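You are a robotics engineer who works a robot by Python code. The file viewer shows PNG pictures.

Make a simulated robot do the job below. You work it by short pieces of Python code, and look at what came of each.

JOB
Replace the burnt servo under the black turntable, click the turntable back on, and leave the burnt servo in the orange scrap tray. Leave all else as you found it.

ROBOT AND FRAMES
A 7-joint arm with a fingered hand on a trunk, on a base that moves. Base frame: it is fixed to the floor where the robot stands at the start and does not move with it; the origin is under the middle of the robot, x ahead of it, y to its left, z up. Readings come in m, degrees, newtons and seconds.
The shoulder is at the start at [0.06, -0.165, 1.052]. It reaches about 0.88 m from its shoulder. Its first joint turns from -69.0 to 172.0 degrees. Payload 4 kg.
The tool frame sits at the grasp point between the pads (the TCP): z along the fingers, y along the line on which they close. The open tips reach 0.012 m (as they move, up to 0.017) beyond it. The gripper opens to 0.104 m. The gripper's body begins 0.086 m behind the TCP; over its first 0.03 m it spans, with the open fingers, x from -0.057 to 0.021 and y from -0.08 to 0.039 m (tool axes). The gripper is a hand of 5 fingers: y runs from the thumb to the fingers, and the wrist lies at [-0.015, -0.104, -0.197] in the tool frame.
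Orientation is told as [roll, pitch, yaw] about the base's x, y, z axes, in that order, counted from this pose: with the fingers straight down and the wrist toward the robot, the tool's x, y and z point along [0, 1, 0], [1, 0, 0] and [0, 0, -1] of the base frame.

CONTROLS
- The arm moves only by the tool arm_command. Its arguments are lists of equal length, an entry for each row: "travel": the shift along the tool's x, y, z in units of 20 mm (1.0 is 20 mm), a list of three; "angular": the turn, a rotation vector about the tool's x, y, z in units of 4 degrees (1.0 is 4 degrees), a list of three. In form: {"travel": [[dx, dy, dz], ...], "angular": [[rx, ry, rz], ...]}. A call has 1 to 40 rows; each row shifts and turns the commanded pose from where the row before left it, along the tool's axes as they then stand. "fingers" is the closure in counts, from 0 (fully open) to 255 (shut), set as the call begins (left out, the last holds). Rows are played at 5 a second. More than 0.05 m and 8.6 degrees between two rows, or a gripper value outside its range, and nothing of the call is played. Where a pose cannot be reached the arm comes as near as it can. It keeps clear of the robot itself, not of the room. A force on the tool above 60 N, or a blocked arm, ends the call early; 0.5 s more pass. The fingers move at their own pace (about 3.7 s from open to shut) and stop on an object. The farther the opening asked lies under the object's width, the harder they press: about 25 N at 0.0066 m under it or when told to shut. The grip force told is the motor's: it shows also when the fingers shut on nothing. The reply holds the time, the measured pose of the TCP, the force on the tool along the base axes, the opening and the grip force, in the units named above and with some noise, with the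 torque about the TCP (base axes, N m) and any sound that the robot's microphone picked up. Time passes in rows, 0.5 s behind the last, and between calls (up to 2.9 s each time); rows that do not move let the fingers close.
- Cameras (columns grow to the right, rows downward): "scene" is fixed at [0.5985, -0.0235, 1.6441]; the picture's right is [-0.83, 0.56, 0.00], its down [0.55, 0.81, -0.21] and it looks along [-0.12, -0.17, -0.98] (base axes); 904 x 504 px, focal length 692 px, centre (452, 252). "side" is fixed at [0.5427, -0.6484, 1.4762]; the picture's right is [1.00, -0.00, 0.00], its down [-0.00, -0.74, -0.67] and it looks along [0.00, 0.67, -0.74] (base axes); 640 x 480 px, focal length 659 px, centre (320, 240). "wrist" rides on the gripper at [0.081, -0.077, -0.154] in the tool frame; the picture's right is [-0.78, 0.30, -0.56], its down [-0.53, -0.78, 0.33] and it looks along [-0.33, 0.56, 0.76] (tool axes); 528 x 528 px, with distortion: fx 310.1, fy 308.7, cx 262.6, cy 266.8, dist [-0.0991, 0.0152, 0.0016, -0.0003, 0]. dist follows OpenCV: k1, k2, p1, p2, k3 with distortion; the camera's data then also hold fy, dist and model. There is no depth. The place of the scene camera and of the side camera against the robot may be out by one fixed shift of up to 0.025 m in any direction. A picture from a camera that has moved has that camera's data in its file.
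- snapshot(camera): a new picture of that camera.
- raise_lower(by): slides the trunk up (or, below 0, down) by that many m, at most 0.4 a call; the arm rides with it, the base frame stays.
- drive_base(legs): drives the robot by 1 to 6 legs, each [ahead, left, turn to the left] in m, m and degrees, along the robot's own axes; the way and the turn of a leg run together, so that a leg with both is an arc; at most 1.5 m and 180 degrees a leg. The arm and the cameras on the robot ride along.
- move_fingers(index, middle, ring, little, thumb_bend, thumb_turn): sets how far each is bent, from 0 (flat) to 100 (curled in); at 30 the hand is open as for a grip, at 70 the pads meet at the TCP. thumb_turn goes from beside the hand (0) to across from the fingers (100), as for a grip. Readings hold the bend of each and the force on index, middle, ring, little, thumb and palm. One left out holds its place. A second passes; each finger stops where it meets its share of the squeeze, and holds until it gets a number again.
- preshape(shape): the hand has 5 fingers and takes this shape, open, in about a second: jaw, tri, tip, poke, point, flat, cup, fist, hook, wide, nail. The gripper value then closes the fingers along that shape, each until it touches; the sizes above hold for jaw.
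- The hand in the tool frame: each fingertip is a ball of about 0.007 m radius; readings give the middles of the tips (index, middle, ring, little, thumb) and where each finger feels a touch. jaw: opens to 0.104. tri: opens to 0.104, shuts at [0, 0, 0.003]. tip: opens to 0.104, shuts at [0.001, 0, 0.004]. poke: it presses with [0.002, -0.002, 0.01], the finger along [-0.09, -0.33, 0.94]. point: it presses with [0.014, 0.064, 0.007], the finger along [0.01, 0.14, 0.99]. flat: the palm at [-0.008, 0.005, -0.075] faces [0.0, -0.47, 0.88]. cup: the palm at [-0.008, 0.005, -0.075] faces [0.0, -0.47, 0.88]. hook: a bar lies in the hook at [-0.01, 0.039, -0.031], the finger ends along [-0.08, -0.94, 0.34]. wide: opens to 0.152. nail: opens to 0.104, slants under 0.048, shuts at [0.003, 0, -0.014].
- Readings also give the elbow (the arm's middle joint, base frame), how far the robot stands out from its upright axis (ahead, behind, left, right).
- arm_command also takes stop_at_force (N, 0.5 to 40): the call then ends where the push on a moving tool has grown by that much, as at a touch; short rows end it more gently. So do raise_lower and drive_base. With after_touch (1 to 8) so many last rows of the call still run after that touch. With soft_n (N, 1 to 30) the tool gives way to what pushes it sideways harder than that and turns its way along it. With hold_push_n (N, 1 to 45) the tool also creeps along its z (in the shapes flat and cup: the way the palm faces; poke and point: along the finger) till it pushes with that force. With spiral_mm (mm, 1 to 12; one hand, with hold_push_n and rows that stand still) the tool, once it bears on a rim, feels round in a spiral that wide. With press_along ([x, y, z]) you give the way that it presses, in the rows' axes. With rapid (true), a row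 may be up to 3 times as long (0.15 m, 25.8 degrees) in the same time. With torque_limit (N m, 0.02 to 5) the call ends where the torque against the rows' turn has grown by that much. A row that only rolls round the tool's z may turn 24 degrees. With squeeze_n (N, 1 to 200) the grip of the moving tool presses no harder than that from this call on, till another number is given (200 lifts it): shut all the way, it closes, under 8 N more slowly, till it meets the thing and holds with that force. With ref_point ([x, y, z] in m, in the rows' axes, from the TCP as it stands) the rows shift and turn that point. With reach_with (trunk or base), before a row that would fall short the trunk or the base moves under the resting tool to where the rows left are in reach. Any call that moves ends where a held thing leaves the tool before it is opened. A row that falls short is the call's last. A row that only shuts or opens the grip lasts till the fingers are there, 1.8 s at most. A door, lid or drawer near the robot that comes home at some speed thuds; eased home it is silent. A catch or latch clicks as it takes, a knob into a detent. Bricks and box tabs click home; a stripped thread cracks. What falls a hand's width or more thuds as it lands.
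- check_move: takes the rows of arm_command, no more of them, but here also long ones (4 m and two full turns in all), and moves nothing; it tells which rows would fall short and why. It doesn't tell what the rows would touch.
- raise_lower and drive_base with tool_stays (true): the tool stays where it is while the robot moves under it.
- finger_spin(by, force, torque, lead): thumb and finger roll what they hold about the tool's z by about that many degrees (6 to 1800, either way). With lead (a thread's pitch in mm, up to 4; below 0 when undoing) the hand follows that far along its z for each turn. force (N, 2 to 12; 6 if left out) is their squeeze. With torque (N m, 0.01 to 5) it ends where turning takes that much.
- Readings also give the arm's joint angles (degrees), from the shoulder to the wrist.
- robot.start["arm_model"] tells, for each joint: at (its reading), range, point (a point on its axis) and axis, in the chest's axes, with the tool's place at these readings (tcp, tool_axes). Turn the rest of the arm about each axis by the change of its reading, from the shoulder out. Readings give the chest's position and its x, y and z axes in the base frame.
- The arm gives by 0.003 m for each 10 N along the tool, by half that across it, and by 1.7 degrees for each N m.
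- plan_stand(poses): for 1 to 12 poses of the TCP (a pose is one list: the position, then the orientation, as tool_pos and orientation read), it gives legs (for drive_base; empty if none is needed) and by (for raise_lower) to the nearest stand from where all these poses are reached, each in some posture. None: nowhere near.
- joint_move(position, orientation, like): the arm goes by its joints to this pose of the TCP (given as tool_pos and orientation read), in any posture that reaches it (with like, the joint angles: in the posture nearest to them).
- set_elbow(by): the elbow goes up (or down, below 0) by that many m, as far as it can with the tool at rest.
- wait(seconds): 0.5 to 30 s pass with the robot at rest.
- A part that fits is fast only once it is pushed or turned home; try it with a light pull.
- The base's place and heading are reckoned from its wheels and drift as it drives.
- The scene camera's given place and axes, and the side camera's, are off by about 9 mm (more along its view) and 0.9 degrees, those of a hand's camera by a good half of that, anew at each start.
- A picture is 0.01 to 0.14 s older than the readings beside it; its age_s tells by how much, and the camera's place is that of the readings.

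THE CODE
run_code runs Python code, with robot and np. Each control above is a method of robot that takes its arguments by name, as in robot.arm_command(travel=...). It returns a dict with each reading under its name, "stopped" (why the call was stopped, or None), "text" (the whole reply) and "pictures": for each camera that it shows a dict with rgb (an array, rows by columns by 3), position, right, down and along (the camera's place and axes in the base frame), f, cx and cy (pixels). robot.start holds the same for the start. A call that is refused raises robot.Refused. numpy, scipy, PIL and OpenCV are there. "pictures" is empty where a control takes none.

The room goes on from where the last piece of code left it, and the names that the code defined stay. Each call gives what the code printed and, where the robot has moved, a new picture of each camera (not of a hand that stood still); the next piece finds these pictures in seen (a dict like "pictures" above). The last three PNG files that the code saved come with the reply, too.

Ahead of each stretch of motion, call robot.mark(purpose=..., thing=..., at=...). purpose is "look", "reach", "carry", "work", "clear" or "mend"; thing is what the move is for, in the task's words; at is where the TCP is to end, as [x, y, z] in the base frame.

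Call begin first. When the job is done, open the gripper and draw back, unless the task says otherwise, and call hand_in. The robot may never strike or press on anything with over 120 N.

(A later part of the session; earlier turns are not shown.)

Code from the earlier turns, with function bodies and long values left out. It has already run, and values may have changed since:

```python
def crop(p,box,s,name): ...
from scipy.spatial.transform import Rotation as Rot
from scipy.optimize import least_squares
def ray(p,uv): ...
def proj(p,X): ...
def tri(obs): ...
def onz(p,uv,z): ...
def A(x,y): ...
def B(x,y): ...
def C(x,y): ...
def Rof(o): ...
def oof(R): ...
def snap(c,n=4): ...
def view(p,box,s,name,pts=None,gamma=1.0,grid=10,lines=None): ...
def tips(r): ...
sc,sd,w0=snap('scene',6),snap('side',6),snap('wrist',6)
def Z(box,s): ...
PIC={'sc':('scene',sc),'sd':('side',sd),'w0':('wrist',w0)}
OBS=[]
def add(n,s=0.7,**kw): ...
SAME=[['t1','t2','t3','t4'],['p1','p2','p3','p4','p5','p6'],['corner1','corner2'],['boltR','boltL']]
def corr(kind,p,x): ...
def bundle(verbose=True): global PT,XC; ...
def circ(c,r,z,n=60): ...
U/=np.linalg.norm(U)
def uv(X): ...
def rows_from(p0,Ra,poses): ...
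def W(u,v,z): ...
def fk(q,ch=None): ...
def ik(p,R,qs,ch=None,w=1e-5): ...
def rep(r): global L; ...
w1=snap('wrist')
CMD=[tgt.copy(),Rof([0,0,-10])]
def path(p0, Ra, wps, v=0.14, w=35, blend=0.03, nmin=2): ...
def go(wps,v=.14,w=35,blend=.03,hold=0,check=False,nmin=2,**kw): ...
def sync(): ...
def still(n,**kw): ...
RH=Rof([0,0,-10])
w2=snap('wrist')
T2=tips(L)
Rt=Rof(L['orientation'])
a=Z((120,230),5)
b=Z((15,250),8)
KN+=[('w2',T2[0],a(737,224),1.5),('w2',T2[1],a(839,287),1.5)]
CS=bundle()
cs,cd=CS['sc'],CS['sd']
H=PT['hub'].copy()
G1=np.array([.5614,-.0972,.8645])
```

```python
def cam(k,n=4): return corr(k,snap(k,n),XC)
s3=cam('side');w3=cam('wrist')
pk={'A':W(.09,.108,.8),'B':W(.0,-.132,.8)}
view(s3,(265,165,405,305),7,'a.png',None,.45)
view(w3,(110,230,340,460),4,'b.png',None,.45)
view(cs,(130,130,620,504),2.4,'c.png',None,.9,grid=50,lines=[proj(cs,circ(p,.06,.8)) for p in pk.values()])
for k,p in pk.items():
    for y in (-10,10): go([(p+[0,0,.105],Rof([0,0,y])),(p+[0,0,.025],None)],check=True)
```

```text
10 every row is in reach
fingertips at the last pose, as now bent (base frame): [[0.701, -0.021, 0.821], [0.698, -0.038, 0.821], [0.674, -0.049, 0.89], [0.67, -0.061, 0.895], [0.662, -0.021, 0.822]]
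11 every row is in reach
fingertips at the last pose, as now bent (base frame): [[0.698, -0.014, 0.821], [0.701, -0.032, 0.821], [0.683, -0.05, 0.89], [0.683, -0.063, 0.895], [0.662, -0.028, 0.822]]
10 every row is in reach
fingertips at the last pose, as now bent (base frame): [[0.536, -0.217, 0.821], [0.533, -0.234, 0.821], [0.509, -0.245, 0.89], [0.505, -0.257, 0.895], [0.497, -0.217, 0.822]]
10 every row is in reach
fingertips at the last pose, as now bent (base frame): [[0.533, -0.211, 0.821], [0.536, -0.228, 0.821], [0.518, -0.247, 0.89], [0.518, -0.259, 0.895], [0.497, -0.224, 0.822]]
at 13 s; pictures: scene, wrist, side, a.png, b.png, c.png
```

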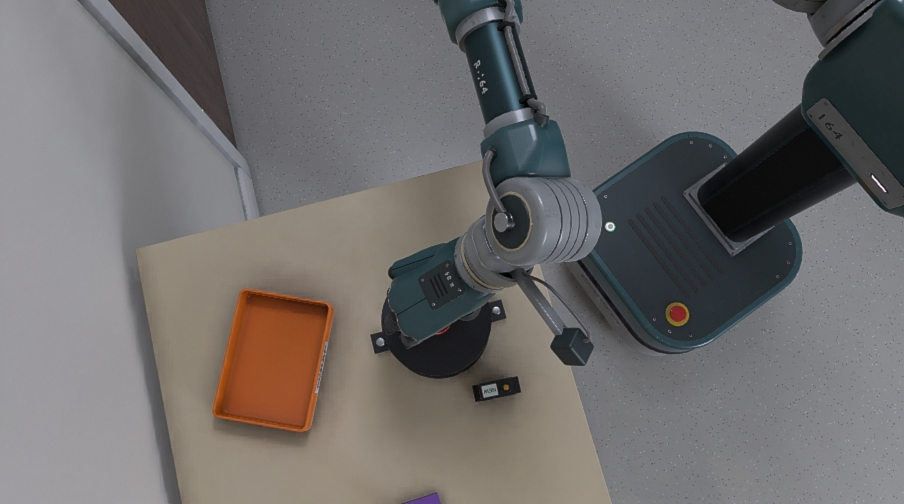

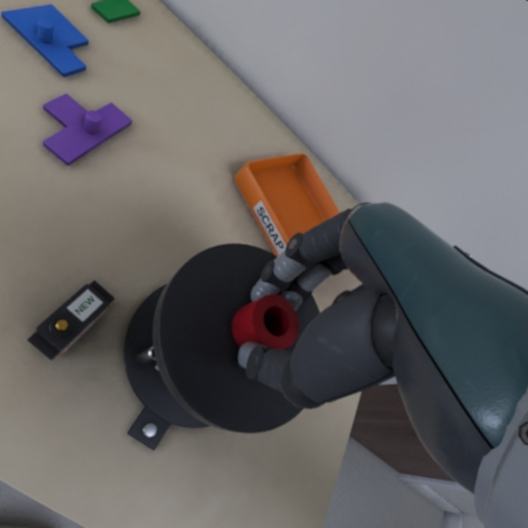

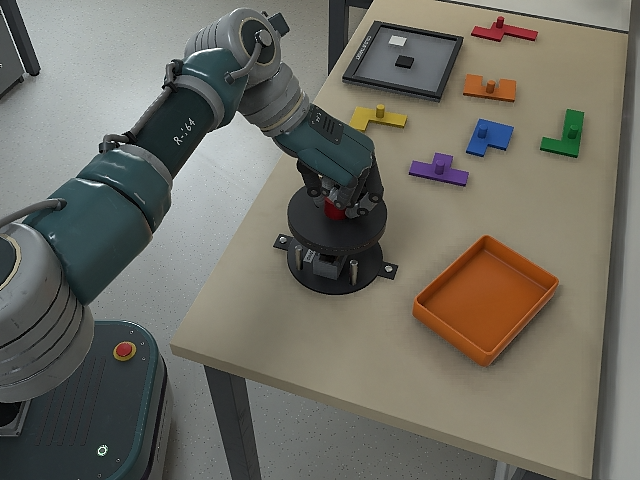

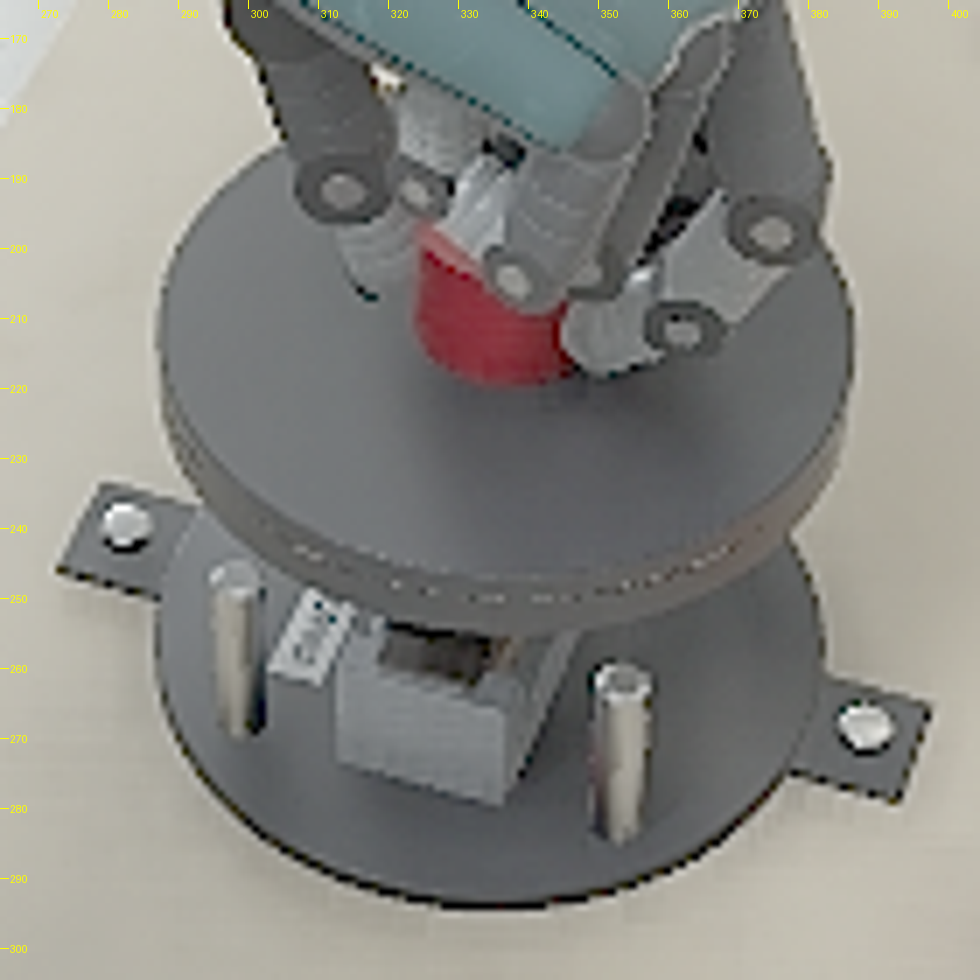

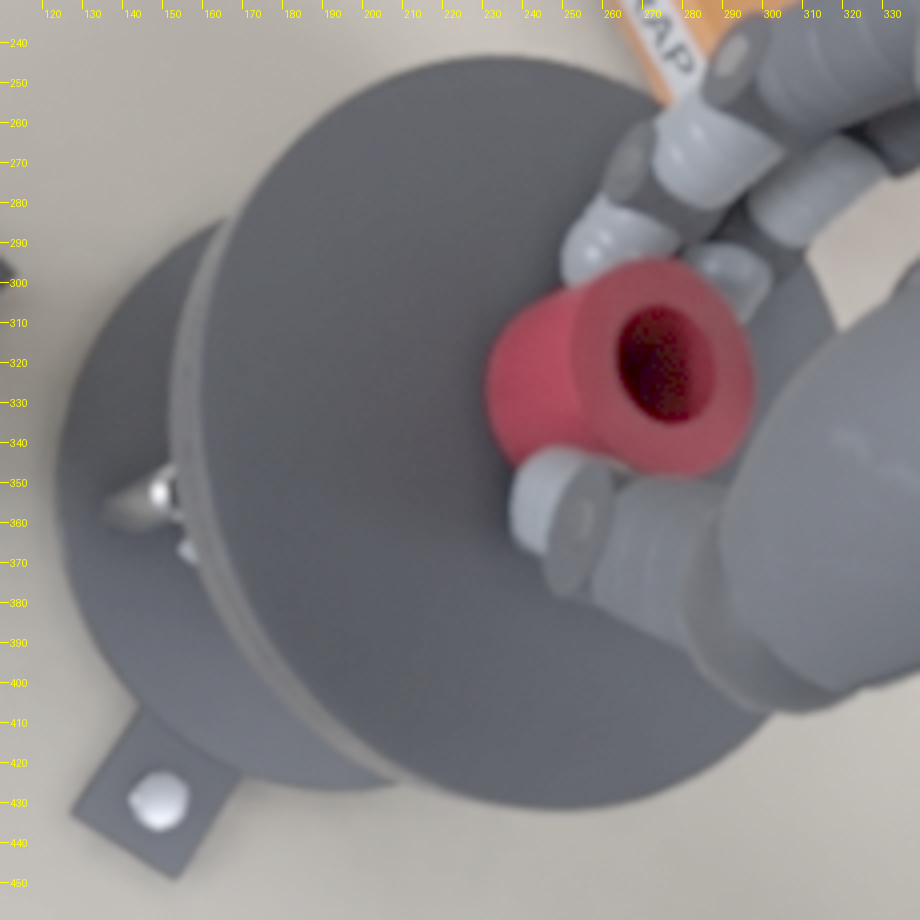

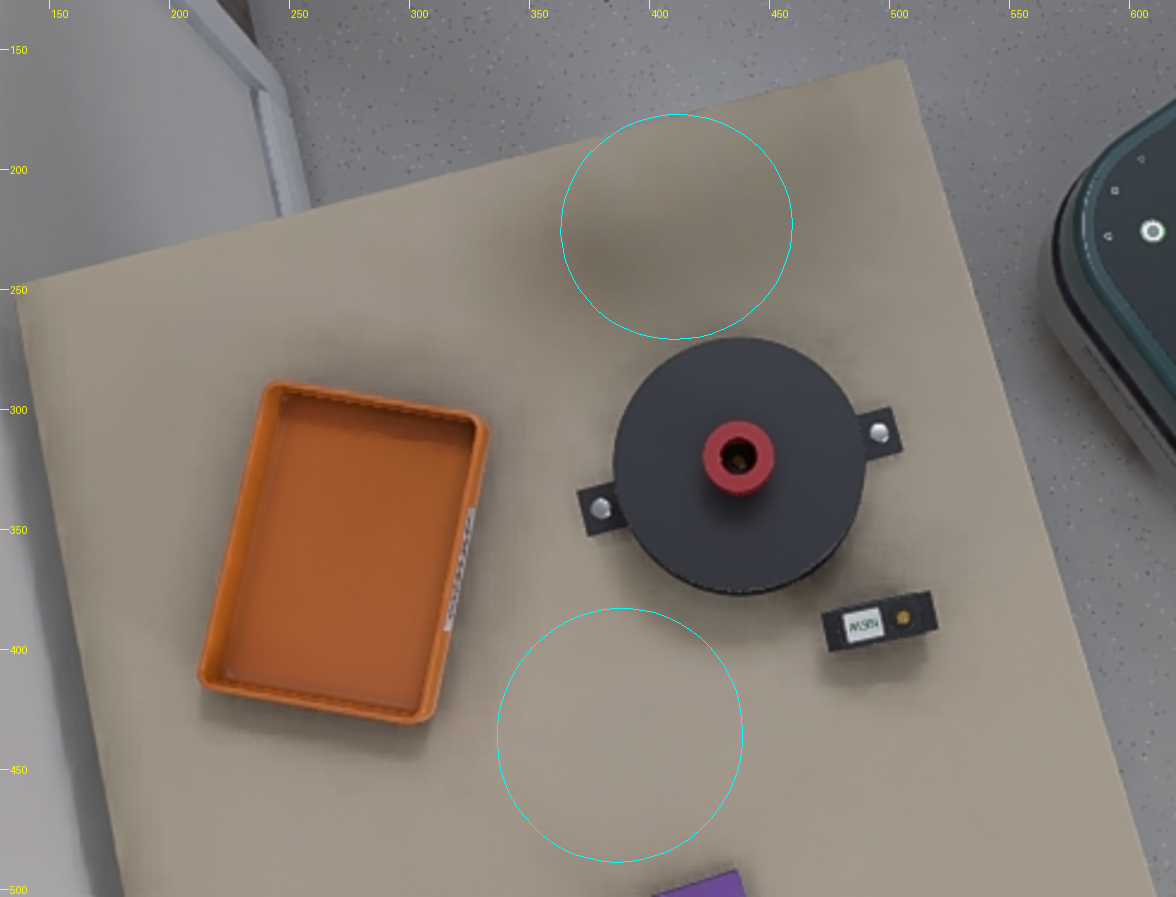

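```python
PK=W(.092,.103,.8255)
robot.mark(purpose='carry',thing='black turntable',at=PK.tolist())
go([(np.r_[PK[:2],.905],RH),(np.r_[PK[:2],.838],RH)],v=.12,blend=.02)
go([(np.r_[PK[:2],.820],RH)],v=.012,stop_at_force=3)
```

```text
t: 15.3 | tool_pos: [0.6823, -0.0306, 0.8398] | orientation: [0.1, -0.2, -9.8] | ft_force: [-0.3, -1.2, -1.0] | torque: [0.0, -0.04, 0.01] | gripper_width: 0.0203 | finger_force: 25.1 | shape: tri | bend: [62.0, 62.0, 100.0, 100.0, 59.0, 100.0] | finger forces: [13.8, 14.5, 0.0, 0.0, 23.6, 0.0] | fingertips: [[0.008, 0.0175, 0.0041], [-0.0089, 0.0172, 0.0043], [-0.0252, -0.0047, -0.0647], [-0.0369, -0.0067, -0.0701], [0.0001, -0.0213, 0.0032]] | touch: [[0.0053, 0.014, 0.0043], [-0.007, 0.0134, 0.003], -, -, [-0.0004, -0.016, 0.0031]] | q [90.9, 23.4, -93.6, 80.1, 55.9, -73.6, 72.8] | chest [0.0036, -0.002, 1.0519] | stopped None
   >> ['touch: [[0.0053, 0.014, 0.0043], [-0.007, 0.0134, 0.003], -, -, [-0.0004, -0.016, 0.0031]]', "joints allow a turn about the tool's z of: [80.0, -110.0]"]
   rows 11 err mm [-0.4  0.1  1.8]
t: 17.3 | tool_pos: [0.6828, -0.0297, 0.8282] | orientation: [0.1, -0.2, -9.9] | ft_force: [-0.7, -0.2, -0.5] | torque: [0.0, -0.01, -0.01] | gripper_width: 0.0201 | finger_force: 25.3 | shape: tri | bend: [62.0, 62.0, 100.0, 100.0, 59.0, 100.0] | finger forces: [14.1, 14.6, 0.0, 0.0, 24.0, 0.1] | fingertips: [[0.008, 0.0175, 0.0041], [-0.0089, 0.0172, 0.0043], [-0.0252, -0.0047, -0.0647], [-0.0369, -0.0067, -0.0701], [0.0001, -0.0213, 0.0032]] | touch: [[0.005, 0.0142, 0.0049], [-0.0076, 0.0142, 0.0039], -, -, [-0.0001, -0.0156, 0.0032]] | q [89.7, 23.2, -93.7, 79.7, 54.9, -72.9, 73.2] | chest [0.0035, -0.002, 1.0519] | stopped stopped in row 8: the force on the tool changed by as much as was asked; the commanded pose now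 lies on the row's line, as far along as the tool got
   >> ['touch: [[0.005, 0.0142, 0.0049], [-0.0076, 0.0142, 0.0039], -, -, [-0.0001, -0.0156, 0.0032]]', "joints allow a turn about the tool's z of: [80.0, -110.0]", "stopped in row 8: the force on the tool changed by as much as was asked; the commanded pose now lies on the row's line, as far along as the tool got"]
   rows 10 err mm [0.1 1.  8.2]
at 17 s; pictures: scene, wrist, side
```

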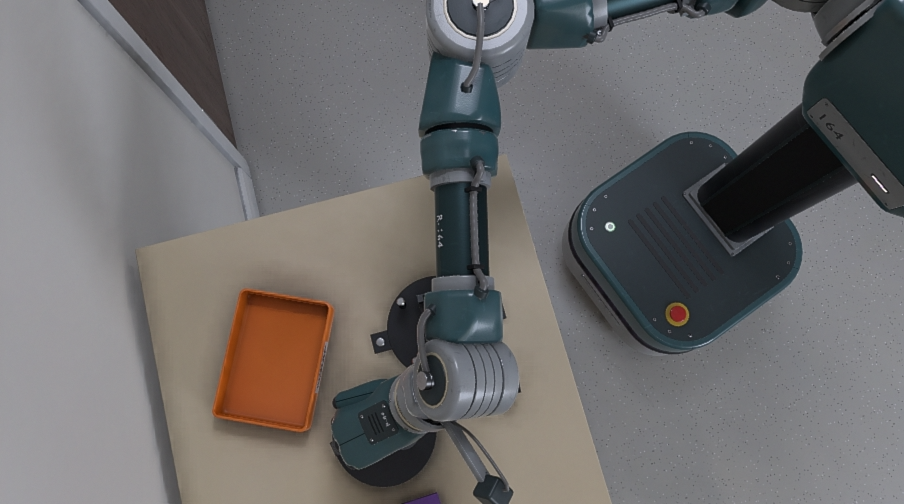

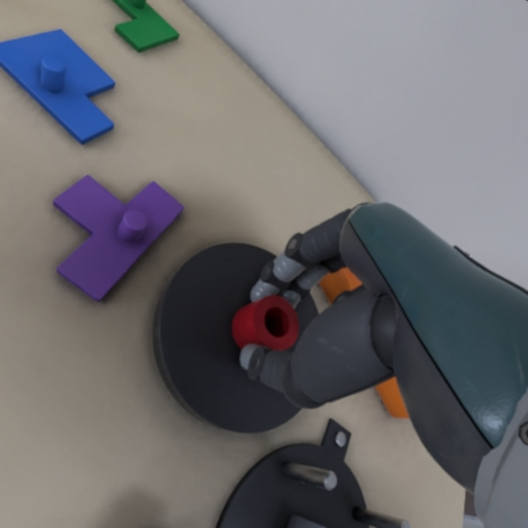

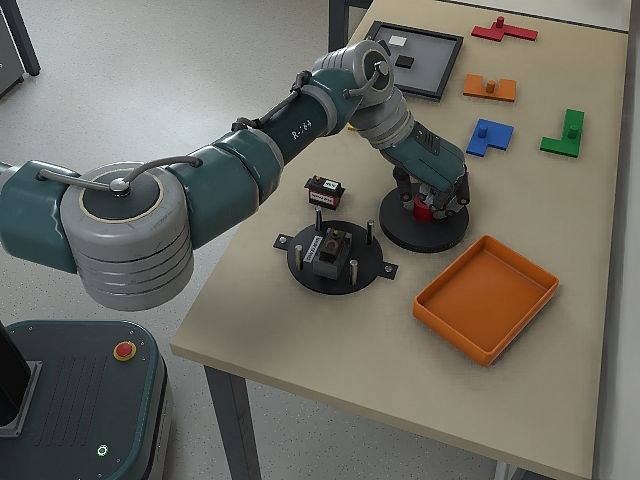

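```python
Lpk=L
s4=cam('side',6);w4=cam('wrist');wpk=snap('wrist')
pc=np.array(L['tool_pos'])
view(s4,(370,180,480,265),9,'a.png',None,.5,lines=[proj(s4,circ(pc,.0595,z))[30:] for z in (.799,.812)])
def servo_lines(shaft,yaw,z0):
    a=np.array([np.cos(np.radians(yaw)),np.sin(np.radians(yaw)),0]);b=np.array([-a[1],a[0],0]);c=np.array([shaft[0],shaft[1],z0])+a*.0102
    rect=lambda l,w,z:np.array([c+a*i*l+b*j*w+[0,0,z] for i,j in((1,1),(1,-1),(-1,-1),(-1,1),(1,1))])
    return [rect(.020,.010,.0375),rect(.0268,.0092,.0295),rect(.02,.01,0),circ(shaft,.003,z0+.046,20)]
view(s4,(285,170,385,295),10,'b.png',None,.45)
view(s4,(285,170,385,295),10,'c.png',None,.45,lines=[proj(s4,m) for m in servo_lines(PT['shaft'],-22.8,.799)+servo_lines(H,-109.5,.802)])
```

```text
at 17 s; pictures: a.png, b.png, c.png
```

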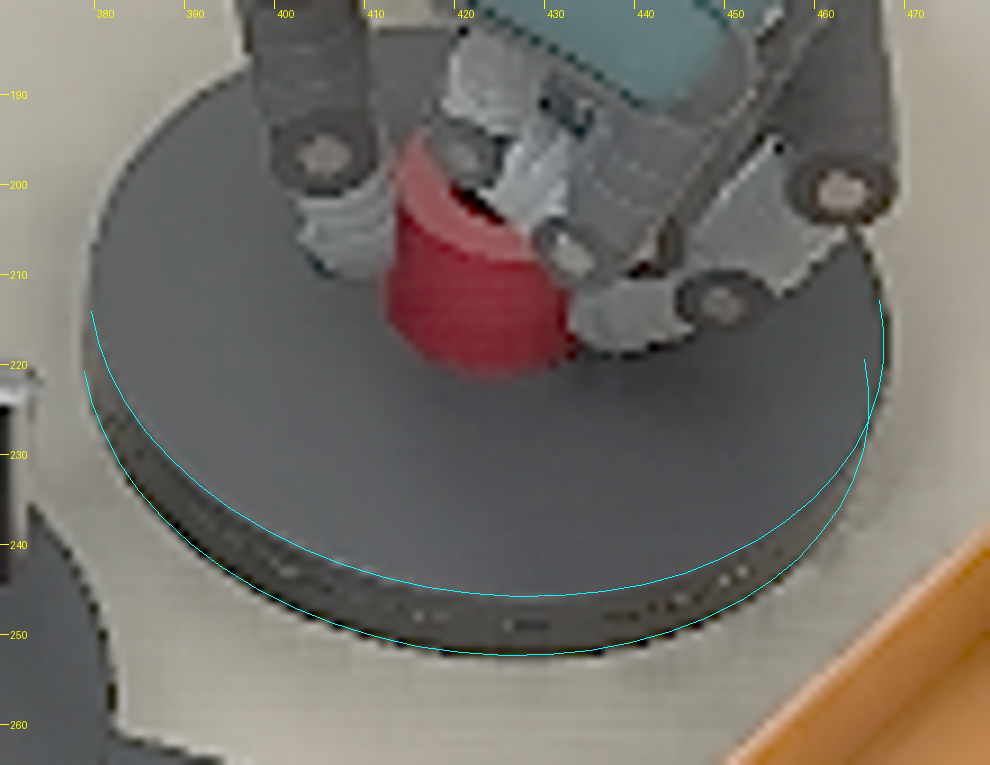

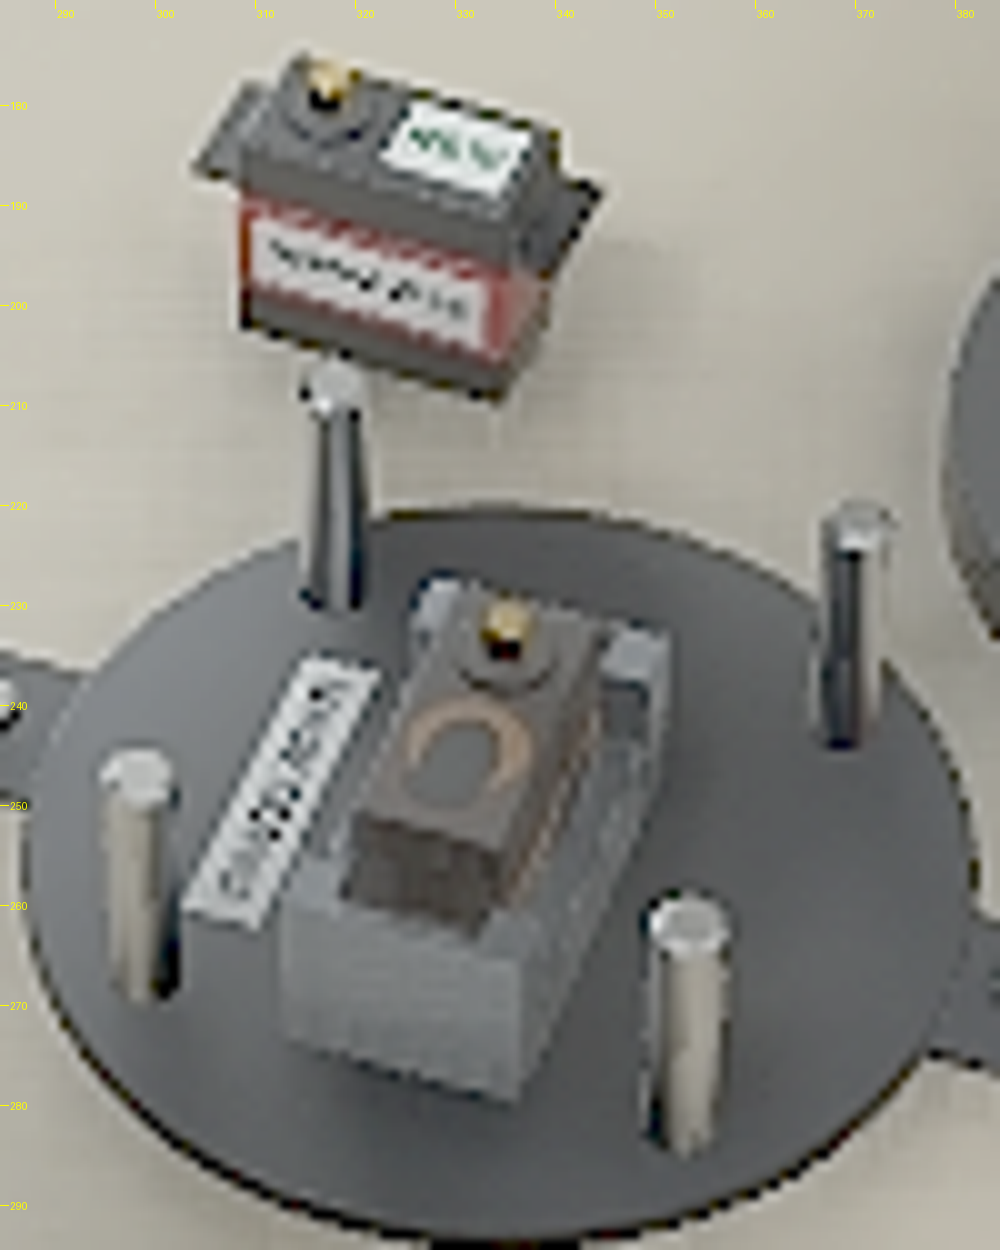

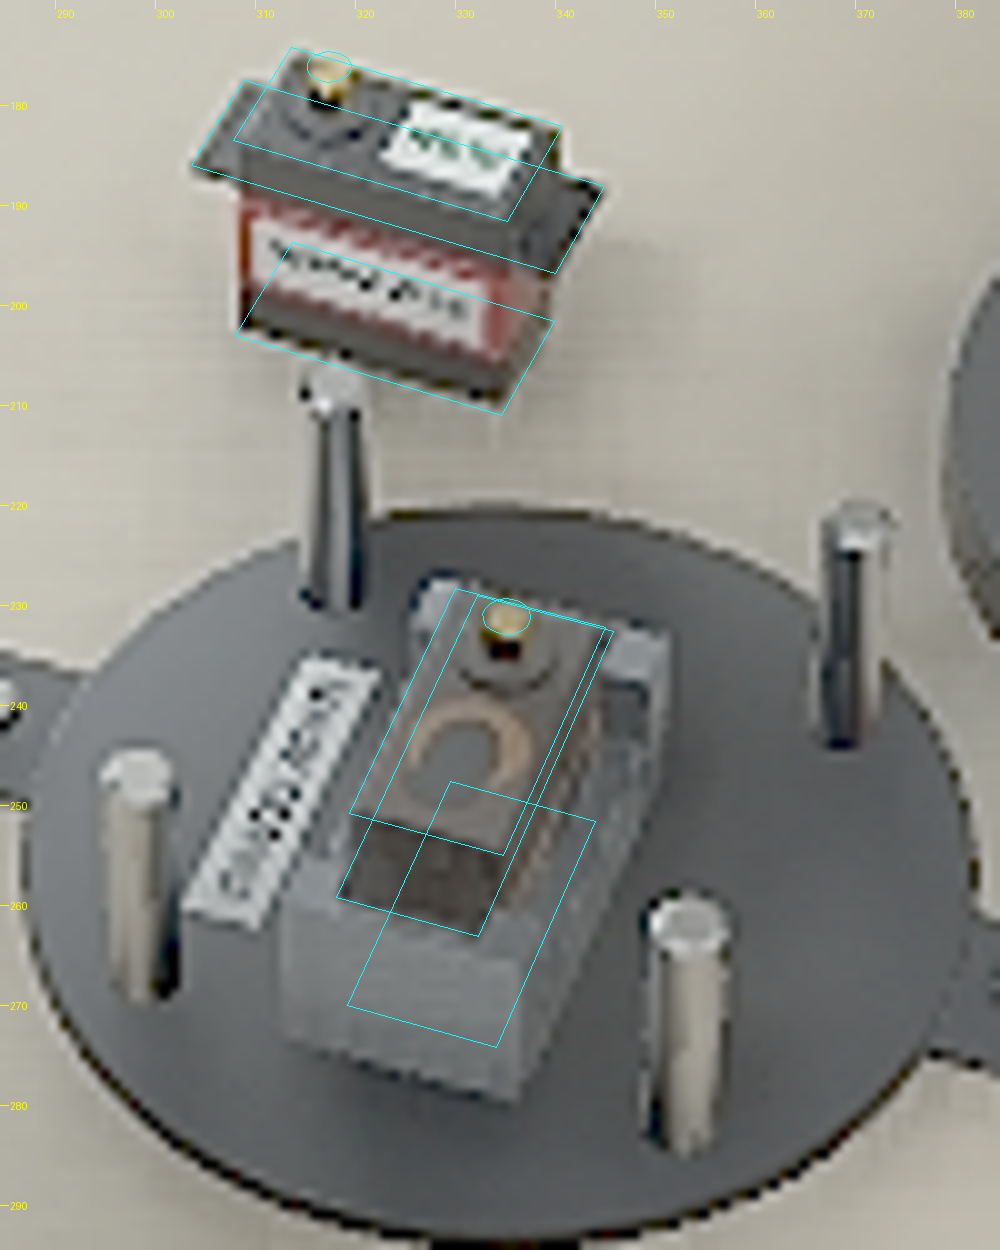

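```python
PKr=CMD[0].copy()
RS=Rof([0,0,-19.5])
GS=W(0,-.0102,.8345)
robot.mark(purpose='clear',thing='black turntable',at=[*PKr[:2],.885])
still(3,fingers=135)
robot.mark(purpose='reach',thing='burnt servo',at=GS.tolist())
go([(np.r_[PKr[:2],.888],RH),(np.r_[GS[:2],.888],RS),(np.r_[GS[:2],.868],RS)],v=.12,blend=.025,hold=1)
```

```text
t: 19.1 | tool_pos: [0.6829, -0.03, 0.8279] | orientation: [0.1, -0.2, -9.9] | ft_force: [-0.8, -0.1, 0.6] | mean force: [-0.04, 0.29, -0.25] | torque: [0.0, -0.03, -0.02] | gripper_width: 0.0484 | finger_force: 0.1 | shape: tri | bend: [51.0, 51.0, 95.0, 97.0, 52.0, 100.0] | finger forces: [0.0, 0.0, 0.0, 0.0, 0.0, 0.0] | fingertips: [[0.009, 0.031, 0.0042], [-0.0093, 0.0323, 0.0045], [-0.0248, -0.0067, -0.0559], [-0.0363, -0.0087, -0.0624], [-0.0005, -0.0323, 0.0031]] | q [89.7, 23.3, -93.7, 79.7, 54.8, -72.8, 73.2] | chest [0.0034, -0.002, 1.0519] | stopped None
   >> ['mean force: [-0.04, 0.29, -0.25]', "joints allow a turn about the tool's z of: [80.0, -110.0]"]
t: 22.0 | tool_pos: [0.5562, -0.1068, 0.8676] | orientation: [0.0, -0.1, -19.5] | ft_force: [0.8, -0.4, -0.6] | torque: [0.01, -0.02, -0.02] | gripper_width: 0.0484 | finger_force: 0.0 | shape: tri | bend: [51.0, 51.0, 95.0, 96.0, 52.0, 100.0] | finger forces: [0.0, 0.0, 0.0, 0.0, 0.0, 0.0] | fingertips: [[0.0081, 0.0322, 0.0047], [-0.0093, 0.0323, 0.0045], [-0.025, -0.0074, -0.055], [-0.0359, -0.0083, -0.0619], [-0.0005, -0.0323, 0.0031]] | q [94.2, 42.4, -92.5, 113.0, 55.8, -89.3, 90.6] | chest [0.0026, -0.002, 1.0514] | stopped None
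   >> ["joints allow a turn about the tool's z of: [120.0, -230.0]"]
   rows 13 err mm [-2.  -0.1 -0.4]
at 22 s; pictures: scene, wrist, side
```

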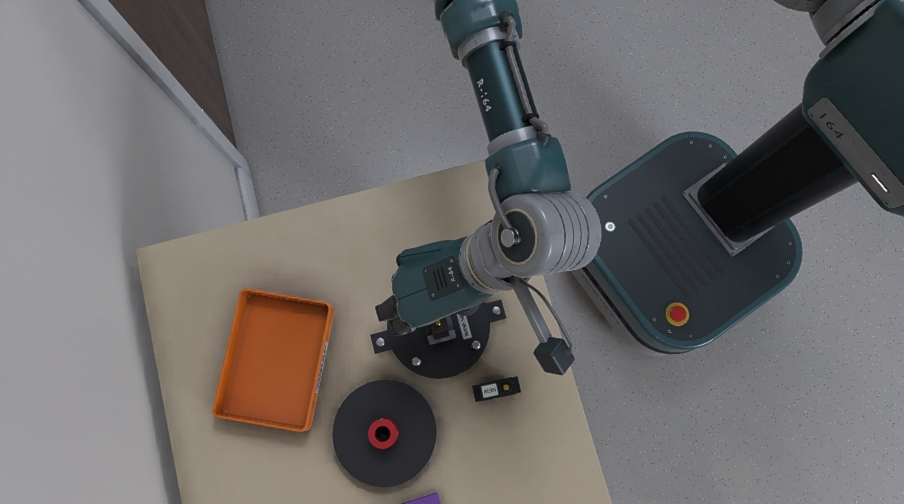

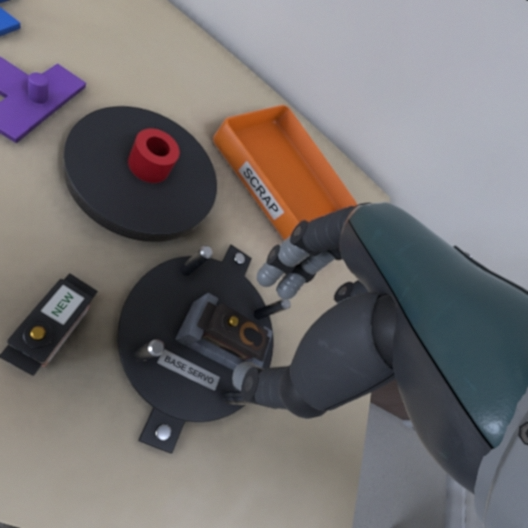

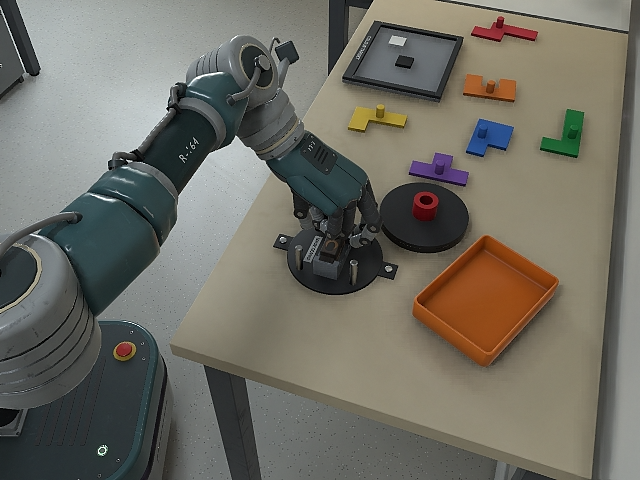

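```python
w5=snap('wrist',6);c5=corr('wrist',w5,XC);sc5=cam('scene',6)
def camtool(w): 
    M=np.array([w['right'],w['down'],w['along']]).T
    Mt=np.array([[-0.7766,0.2955,-0.5565],[-0.5338,-0.7779,0.3317],[-0.335,0.5547,0.7617]]).T
    R=Rot.from_matrix(M@Mt.T).as_matrix(); return w['position']-R@np.array([.081,-.077,-.154]),R
print(camtool(w5)[0],oof(camtool(w5)[1]),CMD[0])
view(w5,(160,270,300,400),8,'a.png',None,.45)
view(w5,(110,230,340,460),5,'b.png',proj(c5,np.r_[np.array(list(PT.values())),tips(L)]),.45,lines=[proj(c5,m) for m in servo_lines(H,-109.5,.802)])
view(sc5,(395,290,495,380),10,'c.png',None,.45,lines=[proj(sc5,m) for m in servo_lines(H,-109.5,.802)[1::2]])
```

```text
[ 0.554  -0.1066  0.8673] [  0.0797  -0.1255 -19.5117] [ 0.5582 -0.1067  0.868 ]
at 22 s; pictures: a.png, b.png, c.png
```

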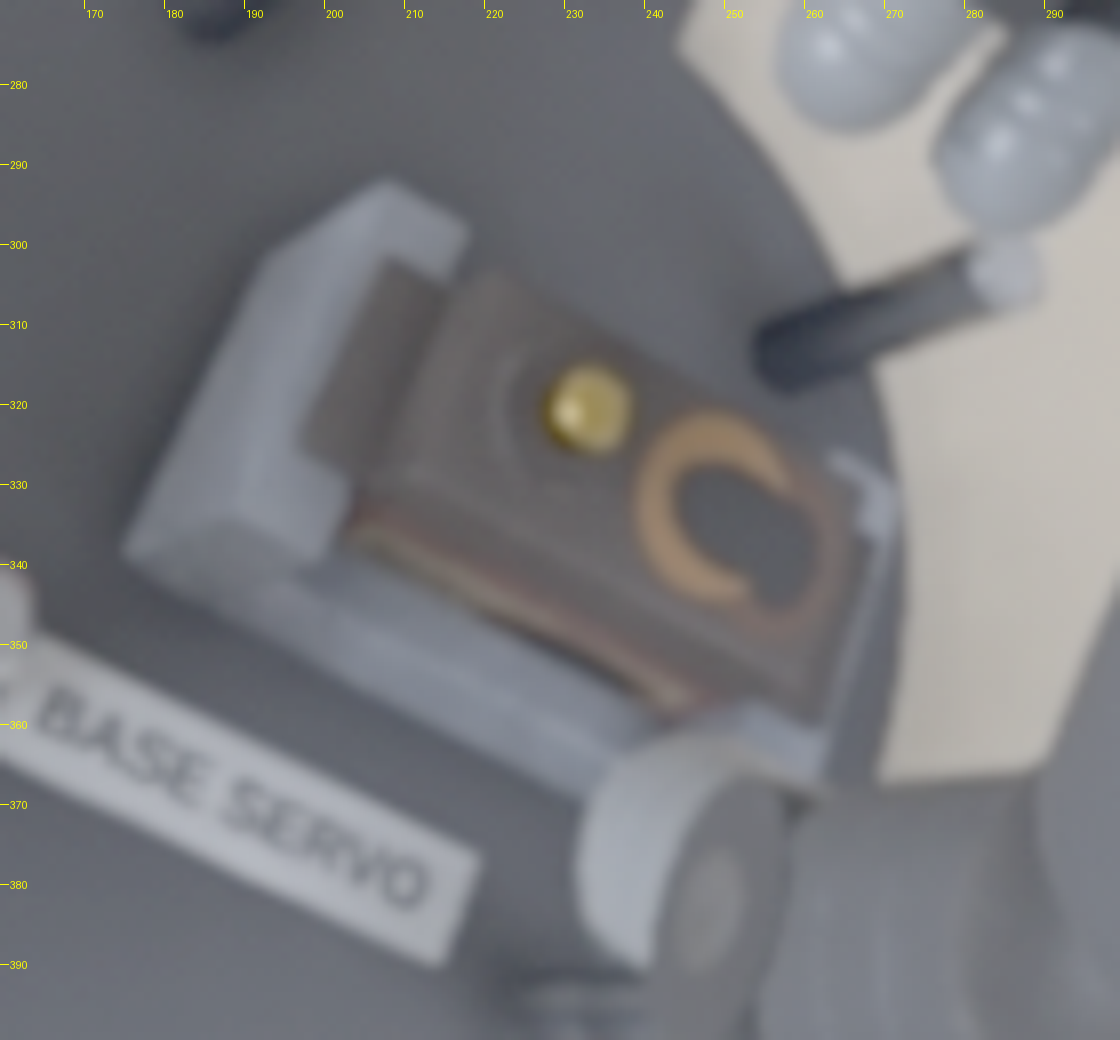

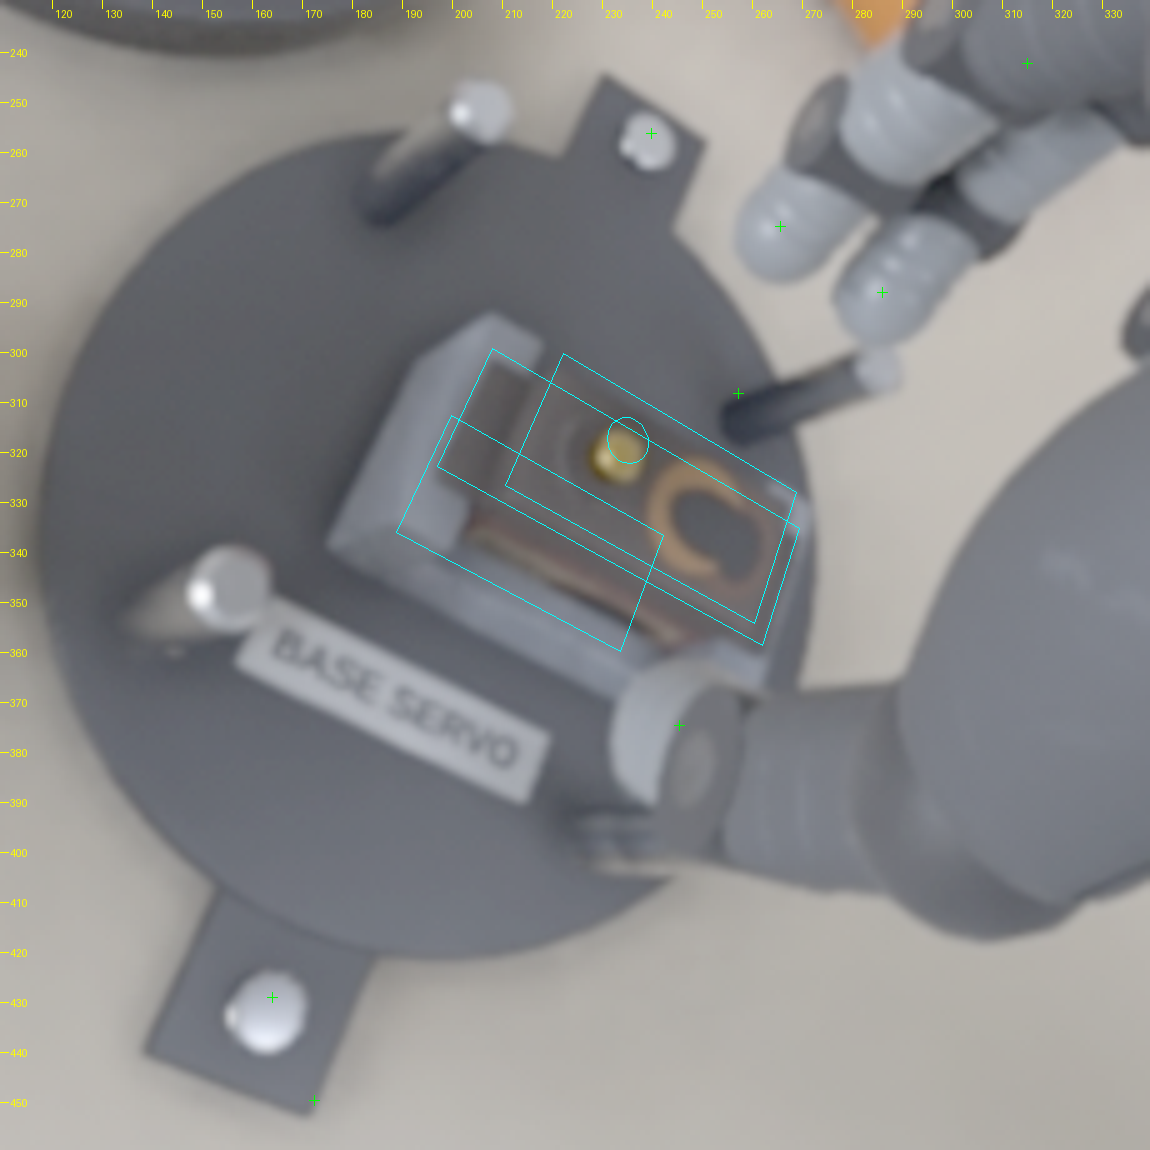

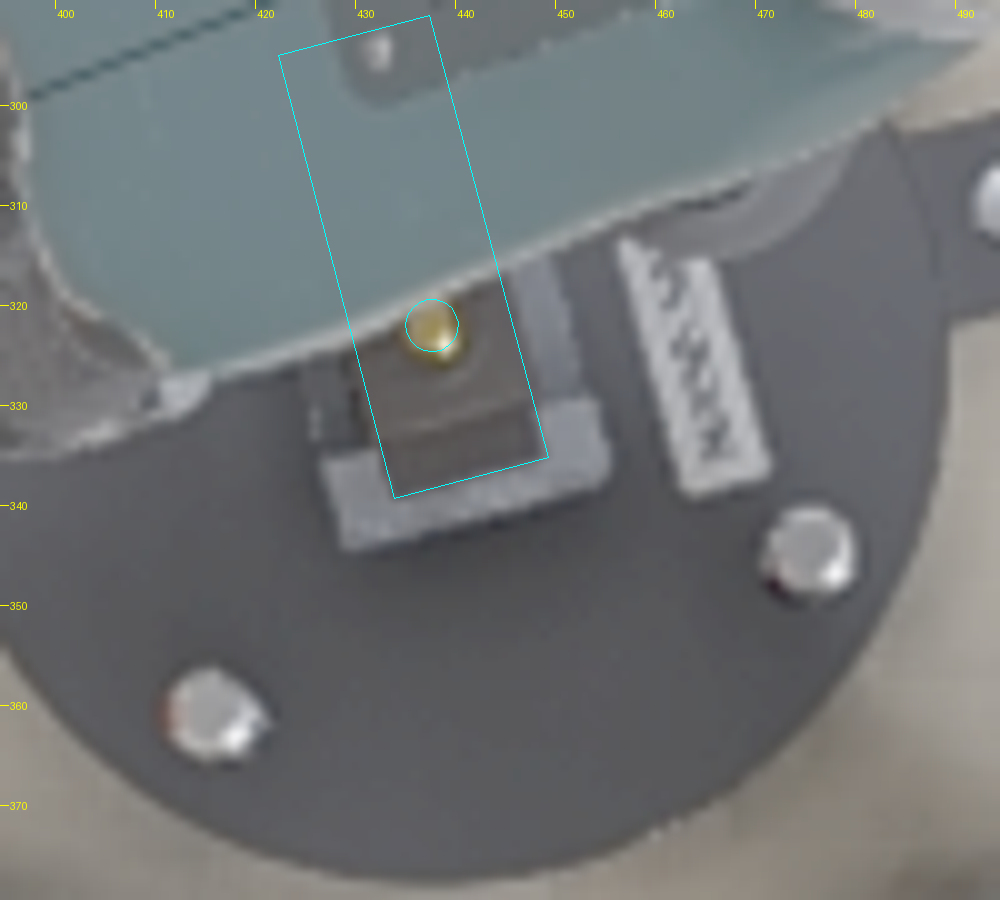

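```python
PIC['w5']=('wrist',w5)
a=Z((110,230),5);s_=Z((395,290),10);d_=Z((285,170),10);a8=Z((160,270),8);s6=Z((360,260),6);d8=Z((265,165),8)
add('boltR',.5,w5=a(268,1012));add('boltL',.5,w5=a(649,142));add('tabR1',.6,w5=a(309,1119))
add('tabR2',.6,w5=a(141,1053),sc=s6(878,348),sd=d8(115,549),w2=Z((120,230),5)(81,1028),w1=Z((15,260),5)(479,791))
add('tabL1',.6,w5=a(604,71),sc=s6(91,563),sd=d8(1067,804));add('tabL2',.6,w5=a(708,141),sc=s6(62,449),sd=d8(1030,916))
add('postA',.5,w5=a(233,586),sc=s_(810,549),sd=d_(334,381));add('postB',.5,w5=a(484,110),sc=s_(212,712),sd=d_(860,524));add('postC',.6,w5=a(879,370),sd=d_(689,925))
add('oshaft',.5,w5=a8(593,408),sc=s_(433,328),sd=d_(508,619))
add('lb1',.6,w5=a(233,661),sc=s_(772,477),sd=d_(305,654));add('lb2',.7,w5=a(552,737),sd=d_(255,930));add('lb3',.7,w5=a(527,806),sd=d_(182,911))
SAME+= [['postA','postB','postC'],['tabR1','tabR2','tabL1','tabL2'],['lb1','lb2','lb3']]
def bundle2(verbose=False):
    return bundle(verbose)
import inspect
CS=bundle(False);H=PT['hub'].copy()
for k in PT:
    if k[:3] in('pos','tab','osh','lb1','lb2','lb3','bol','hub'): print(k,PT[k],uv(PT[k]),[(o[1],*np.round(proj(CS[o[1]],PT[k])-o[2],1).tolist()) for o in OBS if o[0]==k])
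def locate(w,obs):
    c=corr('wrist',w,XC)
    def mk(e):
        q=dict(c);q['position']=c['position']+e[:3];Q=Rot.from_rotvec(e[3:]).as_matrix()
        for ax in('right','down','along'): q[ax]=Q@c[ax]
        return q
    f=lambda e:np.concatenate([e[:3]/.002,e[3:]/np.radians(.08)]+[(proj(mk(e),PT[k])-v)/.5 for k,v in obs.items()])
    r=least_squares(f,np.zeros(6),x_scale=.001);p,R=camtool(w)
    Q=Rot.from_rotvec(r.x[3:]).as_matrix()
    tp=w['position']+r.x[:3]+Q@(p-w['position'])
    print('locate shift',np.round(r.x[:3]*1000,1),'res',np.round(r.fun[6:]*.5,1),'tcp',tp)
    return mk(r.x),tp,Q@R
c5,tp,_=locate(w5,{o[0]:o[2] for o in OBS if o[1]=='w5'})
for k,w in (('w1',w1),('w2',w2)): locate(w,{o[0]:o[2] for o in OBS if o[1]==k and o[0][0]!='p'})
GS=W(0,-.0102,.8345);print(GS)
```

```text
boltL [ 0.6293 -0.121   0.8052] [ 0.0721 -0.0001  0.8052] [('sc', 0.1, 0.1), ('sd', 0.1, 0.1), ('w5', 0.0, 0.1)]
boltR [ 0.4933 -0.0729  0.8052] [-0.0722 -0.0002  0.8052] [('sc', 0.2, 0.3), ('sd', -0.1, -0.1), ('w0', 0.5, -0.1), ('w1', 0.1, -0.1), ('w2', -0.1, 0.1), ('w5', -0.0, 0.1)]
hub [ 0.5614 -0.0969  0.874 ] [0.    0.    0.874] [('sc', -0.1, -0.6), ('sd', 0.1, -0.3), ('w0', 0.4, -0.0), ('w1', -0.3, -0.1), ('w2', 0.0, 0.1)]
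lb1 [ 0.5363 -0.0631  0.8037] [-0.035   0.0234  0.8037] [('w5', -0.1, 0.1), ('sc', -0.2, -0.1), ('sd', 0.2, -0.1)]
lb2 [ 0.53   -0.111   0.8037] [-0.0249 -0.0238  0.8037] [('w5', -0.0, 0.0), ('sd', 0.1, 0.0)]
lb3 [ 0.5203 -0.1077  0.8037] [-0.0351 -0.024   0.8037] [('w5', 0.0, -0.1), ('sd', -0.2, -0.0)]
oshaft [ 0.5613 -0.0967  0.8474] [-0.0001  0.0001  0.8474] [('w5', -0.0, -0.1), ('sc', -0.0, -0.1), ('sd', -0.1, 0.0)]
postA [ 0.5399 -0.0516  0.8428] [-0.0354  0.0354  0.8428] [('w5', -0.0, 0.0), ('sc', 0.1, 0.1), ('sd', 0.1, 0.4)]
postB [ 0.6064 -0.0755  0.8426] [0.0353 0.0352 0.8426] [('w5', -0.0, -0.1), ('sc', -0.1, -0.1), ('sd', -0.2, -0.1)]
postC [ 0.5825 -0.1419  0.8426] [ 0.035  -0.0354  0.8426] [('w5', 0.1, -0.1), ('sd', -0.2, -0.1)]
tabL1 [ 0.6425 -0.113   0.8017] [0.0819 0.0119 0.8017] [('w5', -0.1, -0.0), ('sc', 0.1, -0.1), ('sd', 0.1, 0.2)]
tabL2 [ 0.635  -0.1352  0.8015] [ 0.0822 -0.0115  0.8015] [('w5', 0.1, 0.1), ('sc', 0.0, 0.0), ('sd', 0.1, -0.2)]
tabR1 [ 0.4805 -0.081   0.8016] [-0.0815 -0.0121  0.8016] [('sc', 0.2, 0.0), ('sd', -0.1, -0.1), ('w0', -0.3, 0.2), ('w1', -0.1, 0.2), ('w2', 0.1, 0.1), ('w5', 0.2, -0.6)]
tabR2 [ 0.4882 -0.0587  0.8016] [-0.0817  0.0116  0.8016] [('w5', 0.1, -0.0), ('sc', 0.3, 0.1), ('sd', 0.3, 0.1), ('w2', 0.2, -0.1), ('w1', -0.2, 0.2)]
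locate shift [ 1.1 -0.2  0. ] res [-0.   0.1  0.   0.   0.2 -0.5  0.   0.1 -0.1 -0.1  0.2  0.  -0.1  0.2 -0.  -0.1  0.1 -0.1 -0.   0.  -0.1  0.2 -0.   0.1  0.  -0.1] tcp [ 0.5552 -0.1068  0.8673]
locate shift [-0.   0.  -0.2] res [-0.3 -0.2  0.1 -0.1 -0.1  0.1  0.3 -0.  -0.1 -0.1  0.4  0.4 -0.1  0.3  0.4 -0.5  0.1  0.2 -0.1 -0.1 -0.1  0.  -0.2 -0.  -0.2  0.2] tcp [ 0.5549 -0.1024  0.9445]
locate shift [-1.2  0.2  0.1] res [-0.  -0.  -0.1  0.1  0.   0.1 -0.3 -0.   0.1  0.1  0.1 -0.  -0.  -0.1  0.1  0.   0.   0.   0.2 -0.1] tcp [ 0.5597 -0.0966  0.8689]
[ 0.558  -0.1065  0.8345]
at 22 s; pictures: none, as the robot has not moved
```

```python
def camtool(w): 
    M=np.array([w['right'],w['down'],w['along']]).T
    Mt=np.array([[-0.7766,0.2955,-0.5565],[-0.5338,-0.7779,0.3317],[-0.335,0.5547,0.7617]]).T
    R=Rot.from_matrix(M@Mt.T).as_matrix(); return w['position']-R@np.array([.0813,-.0783,-.1532]),R
cd=CS['sd'];cs=CS['sc']
p1=np.array([0.5561,-0.1042,0.9454]);R1=Rof([0,-.2,-9.9])
for nm,q,x in [('little pip',(338.8,181.3),-.046),('ring pip',(351,180),-.033),('ring pip low',(352,184.5),-.03),('little low',(340,186.5),-.043)]:
    o,d=ray(cd,q);o=R1.T@(o-p1);d=R1.T@d;print(nm,o+d*(x-o[0])/d[0])
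for nm,q,u in [('sidewall top outer',a8(480,675),-.0165),('sidewall bottom',a8(400,720),-.0165),('endwall top',a8(320,558),-.0165)]:
    o,d=ray(c5,q);print(nm,uv(o+d*(u-(o-H)@U)/(d@U)))
print(uv(onz(c5,a8(120,550),.8035)),uv(onz(c5,a8(265,258),.8035)))
```

```text
little pip [-0.046   0.0133 -0.0393]
ring pip [-0.033   0.0244 -0.031 ]
ring pip low [-0.03    0.0254 -0.0218]
little low [-0.043   0.0143 -0.0293]
sidewall top outer [-0.0165 -0.0081  0.8254]
sidewall bottom [-0.0165 -0.0117  0.8022]
endwall top [-0.0165  0.0111  0.8327]
[-0.015   0.0191  0.8035] [0.0158 0.0191 0.8035]
at 22 s; pictures: none, as the robot has not moved
```

```python
def pocket(zs=.822,ze=.830,w=.0153):
    o=[]
    for s in(-1,1):
        o.append(np.array([W(s*w,v,z) for v,z in[(.019,.8035),(.019,ze),(.011,ze),(.011,zs),(-.031,zs),(-.031,ze),(-.039,ze),(-.039,.8035),(.019,.8035)]]))
    o+=[np.array([W(-w,v,ze),W(w,v,ze)]) for v in(.019,-.039)]
    return o
s4=corr('side',dict(sd,rgb=s4['rgb']),XC)
view(w5,(160,270,300,400),7,'a.png',None,.45,lines=[proj(c5,m) for m in pocket()])
view(s4,(300,220,365,285),15,'b.png',None,.45,lines=[proj(s4,m) for m in pocket()])
```

```text
at 22 s; pictures: a.png, b.png
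```

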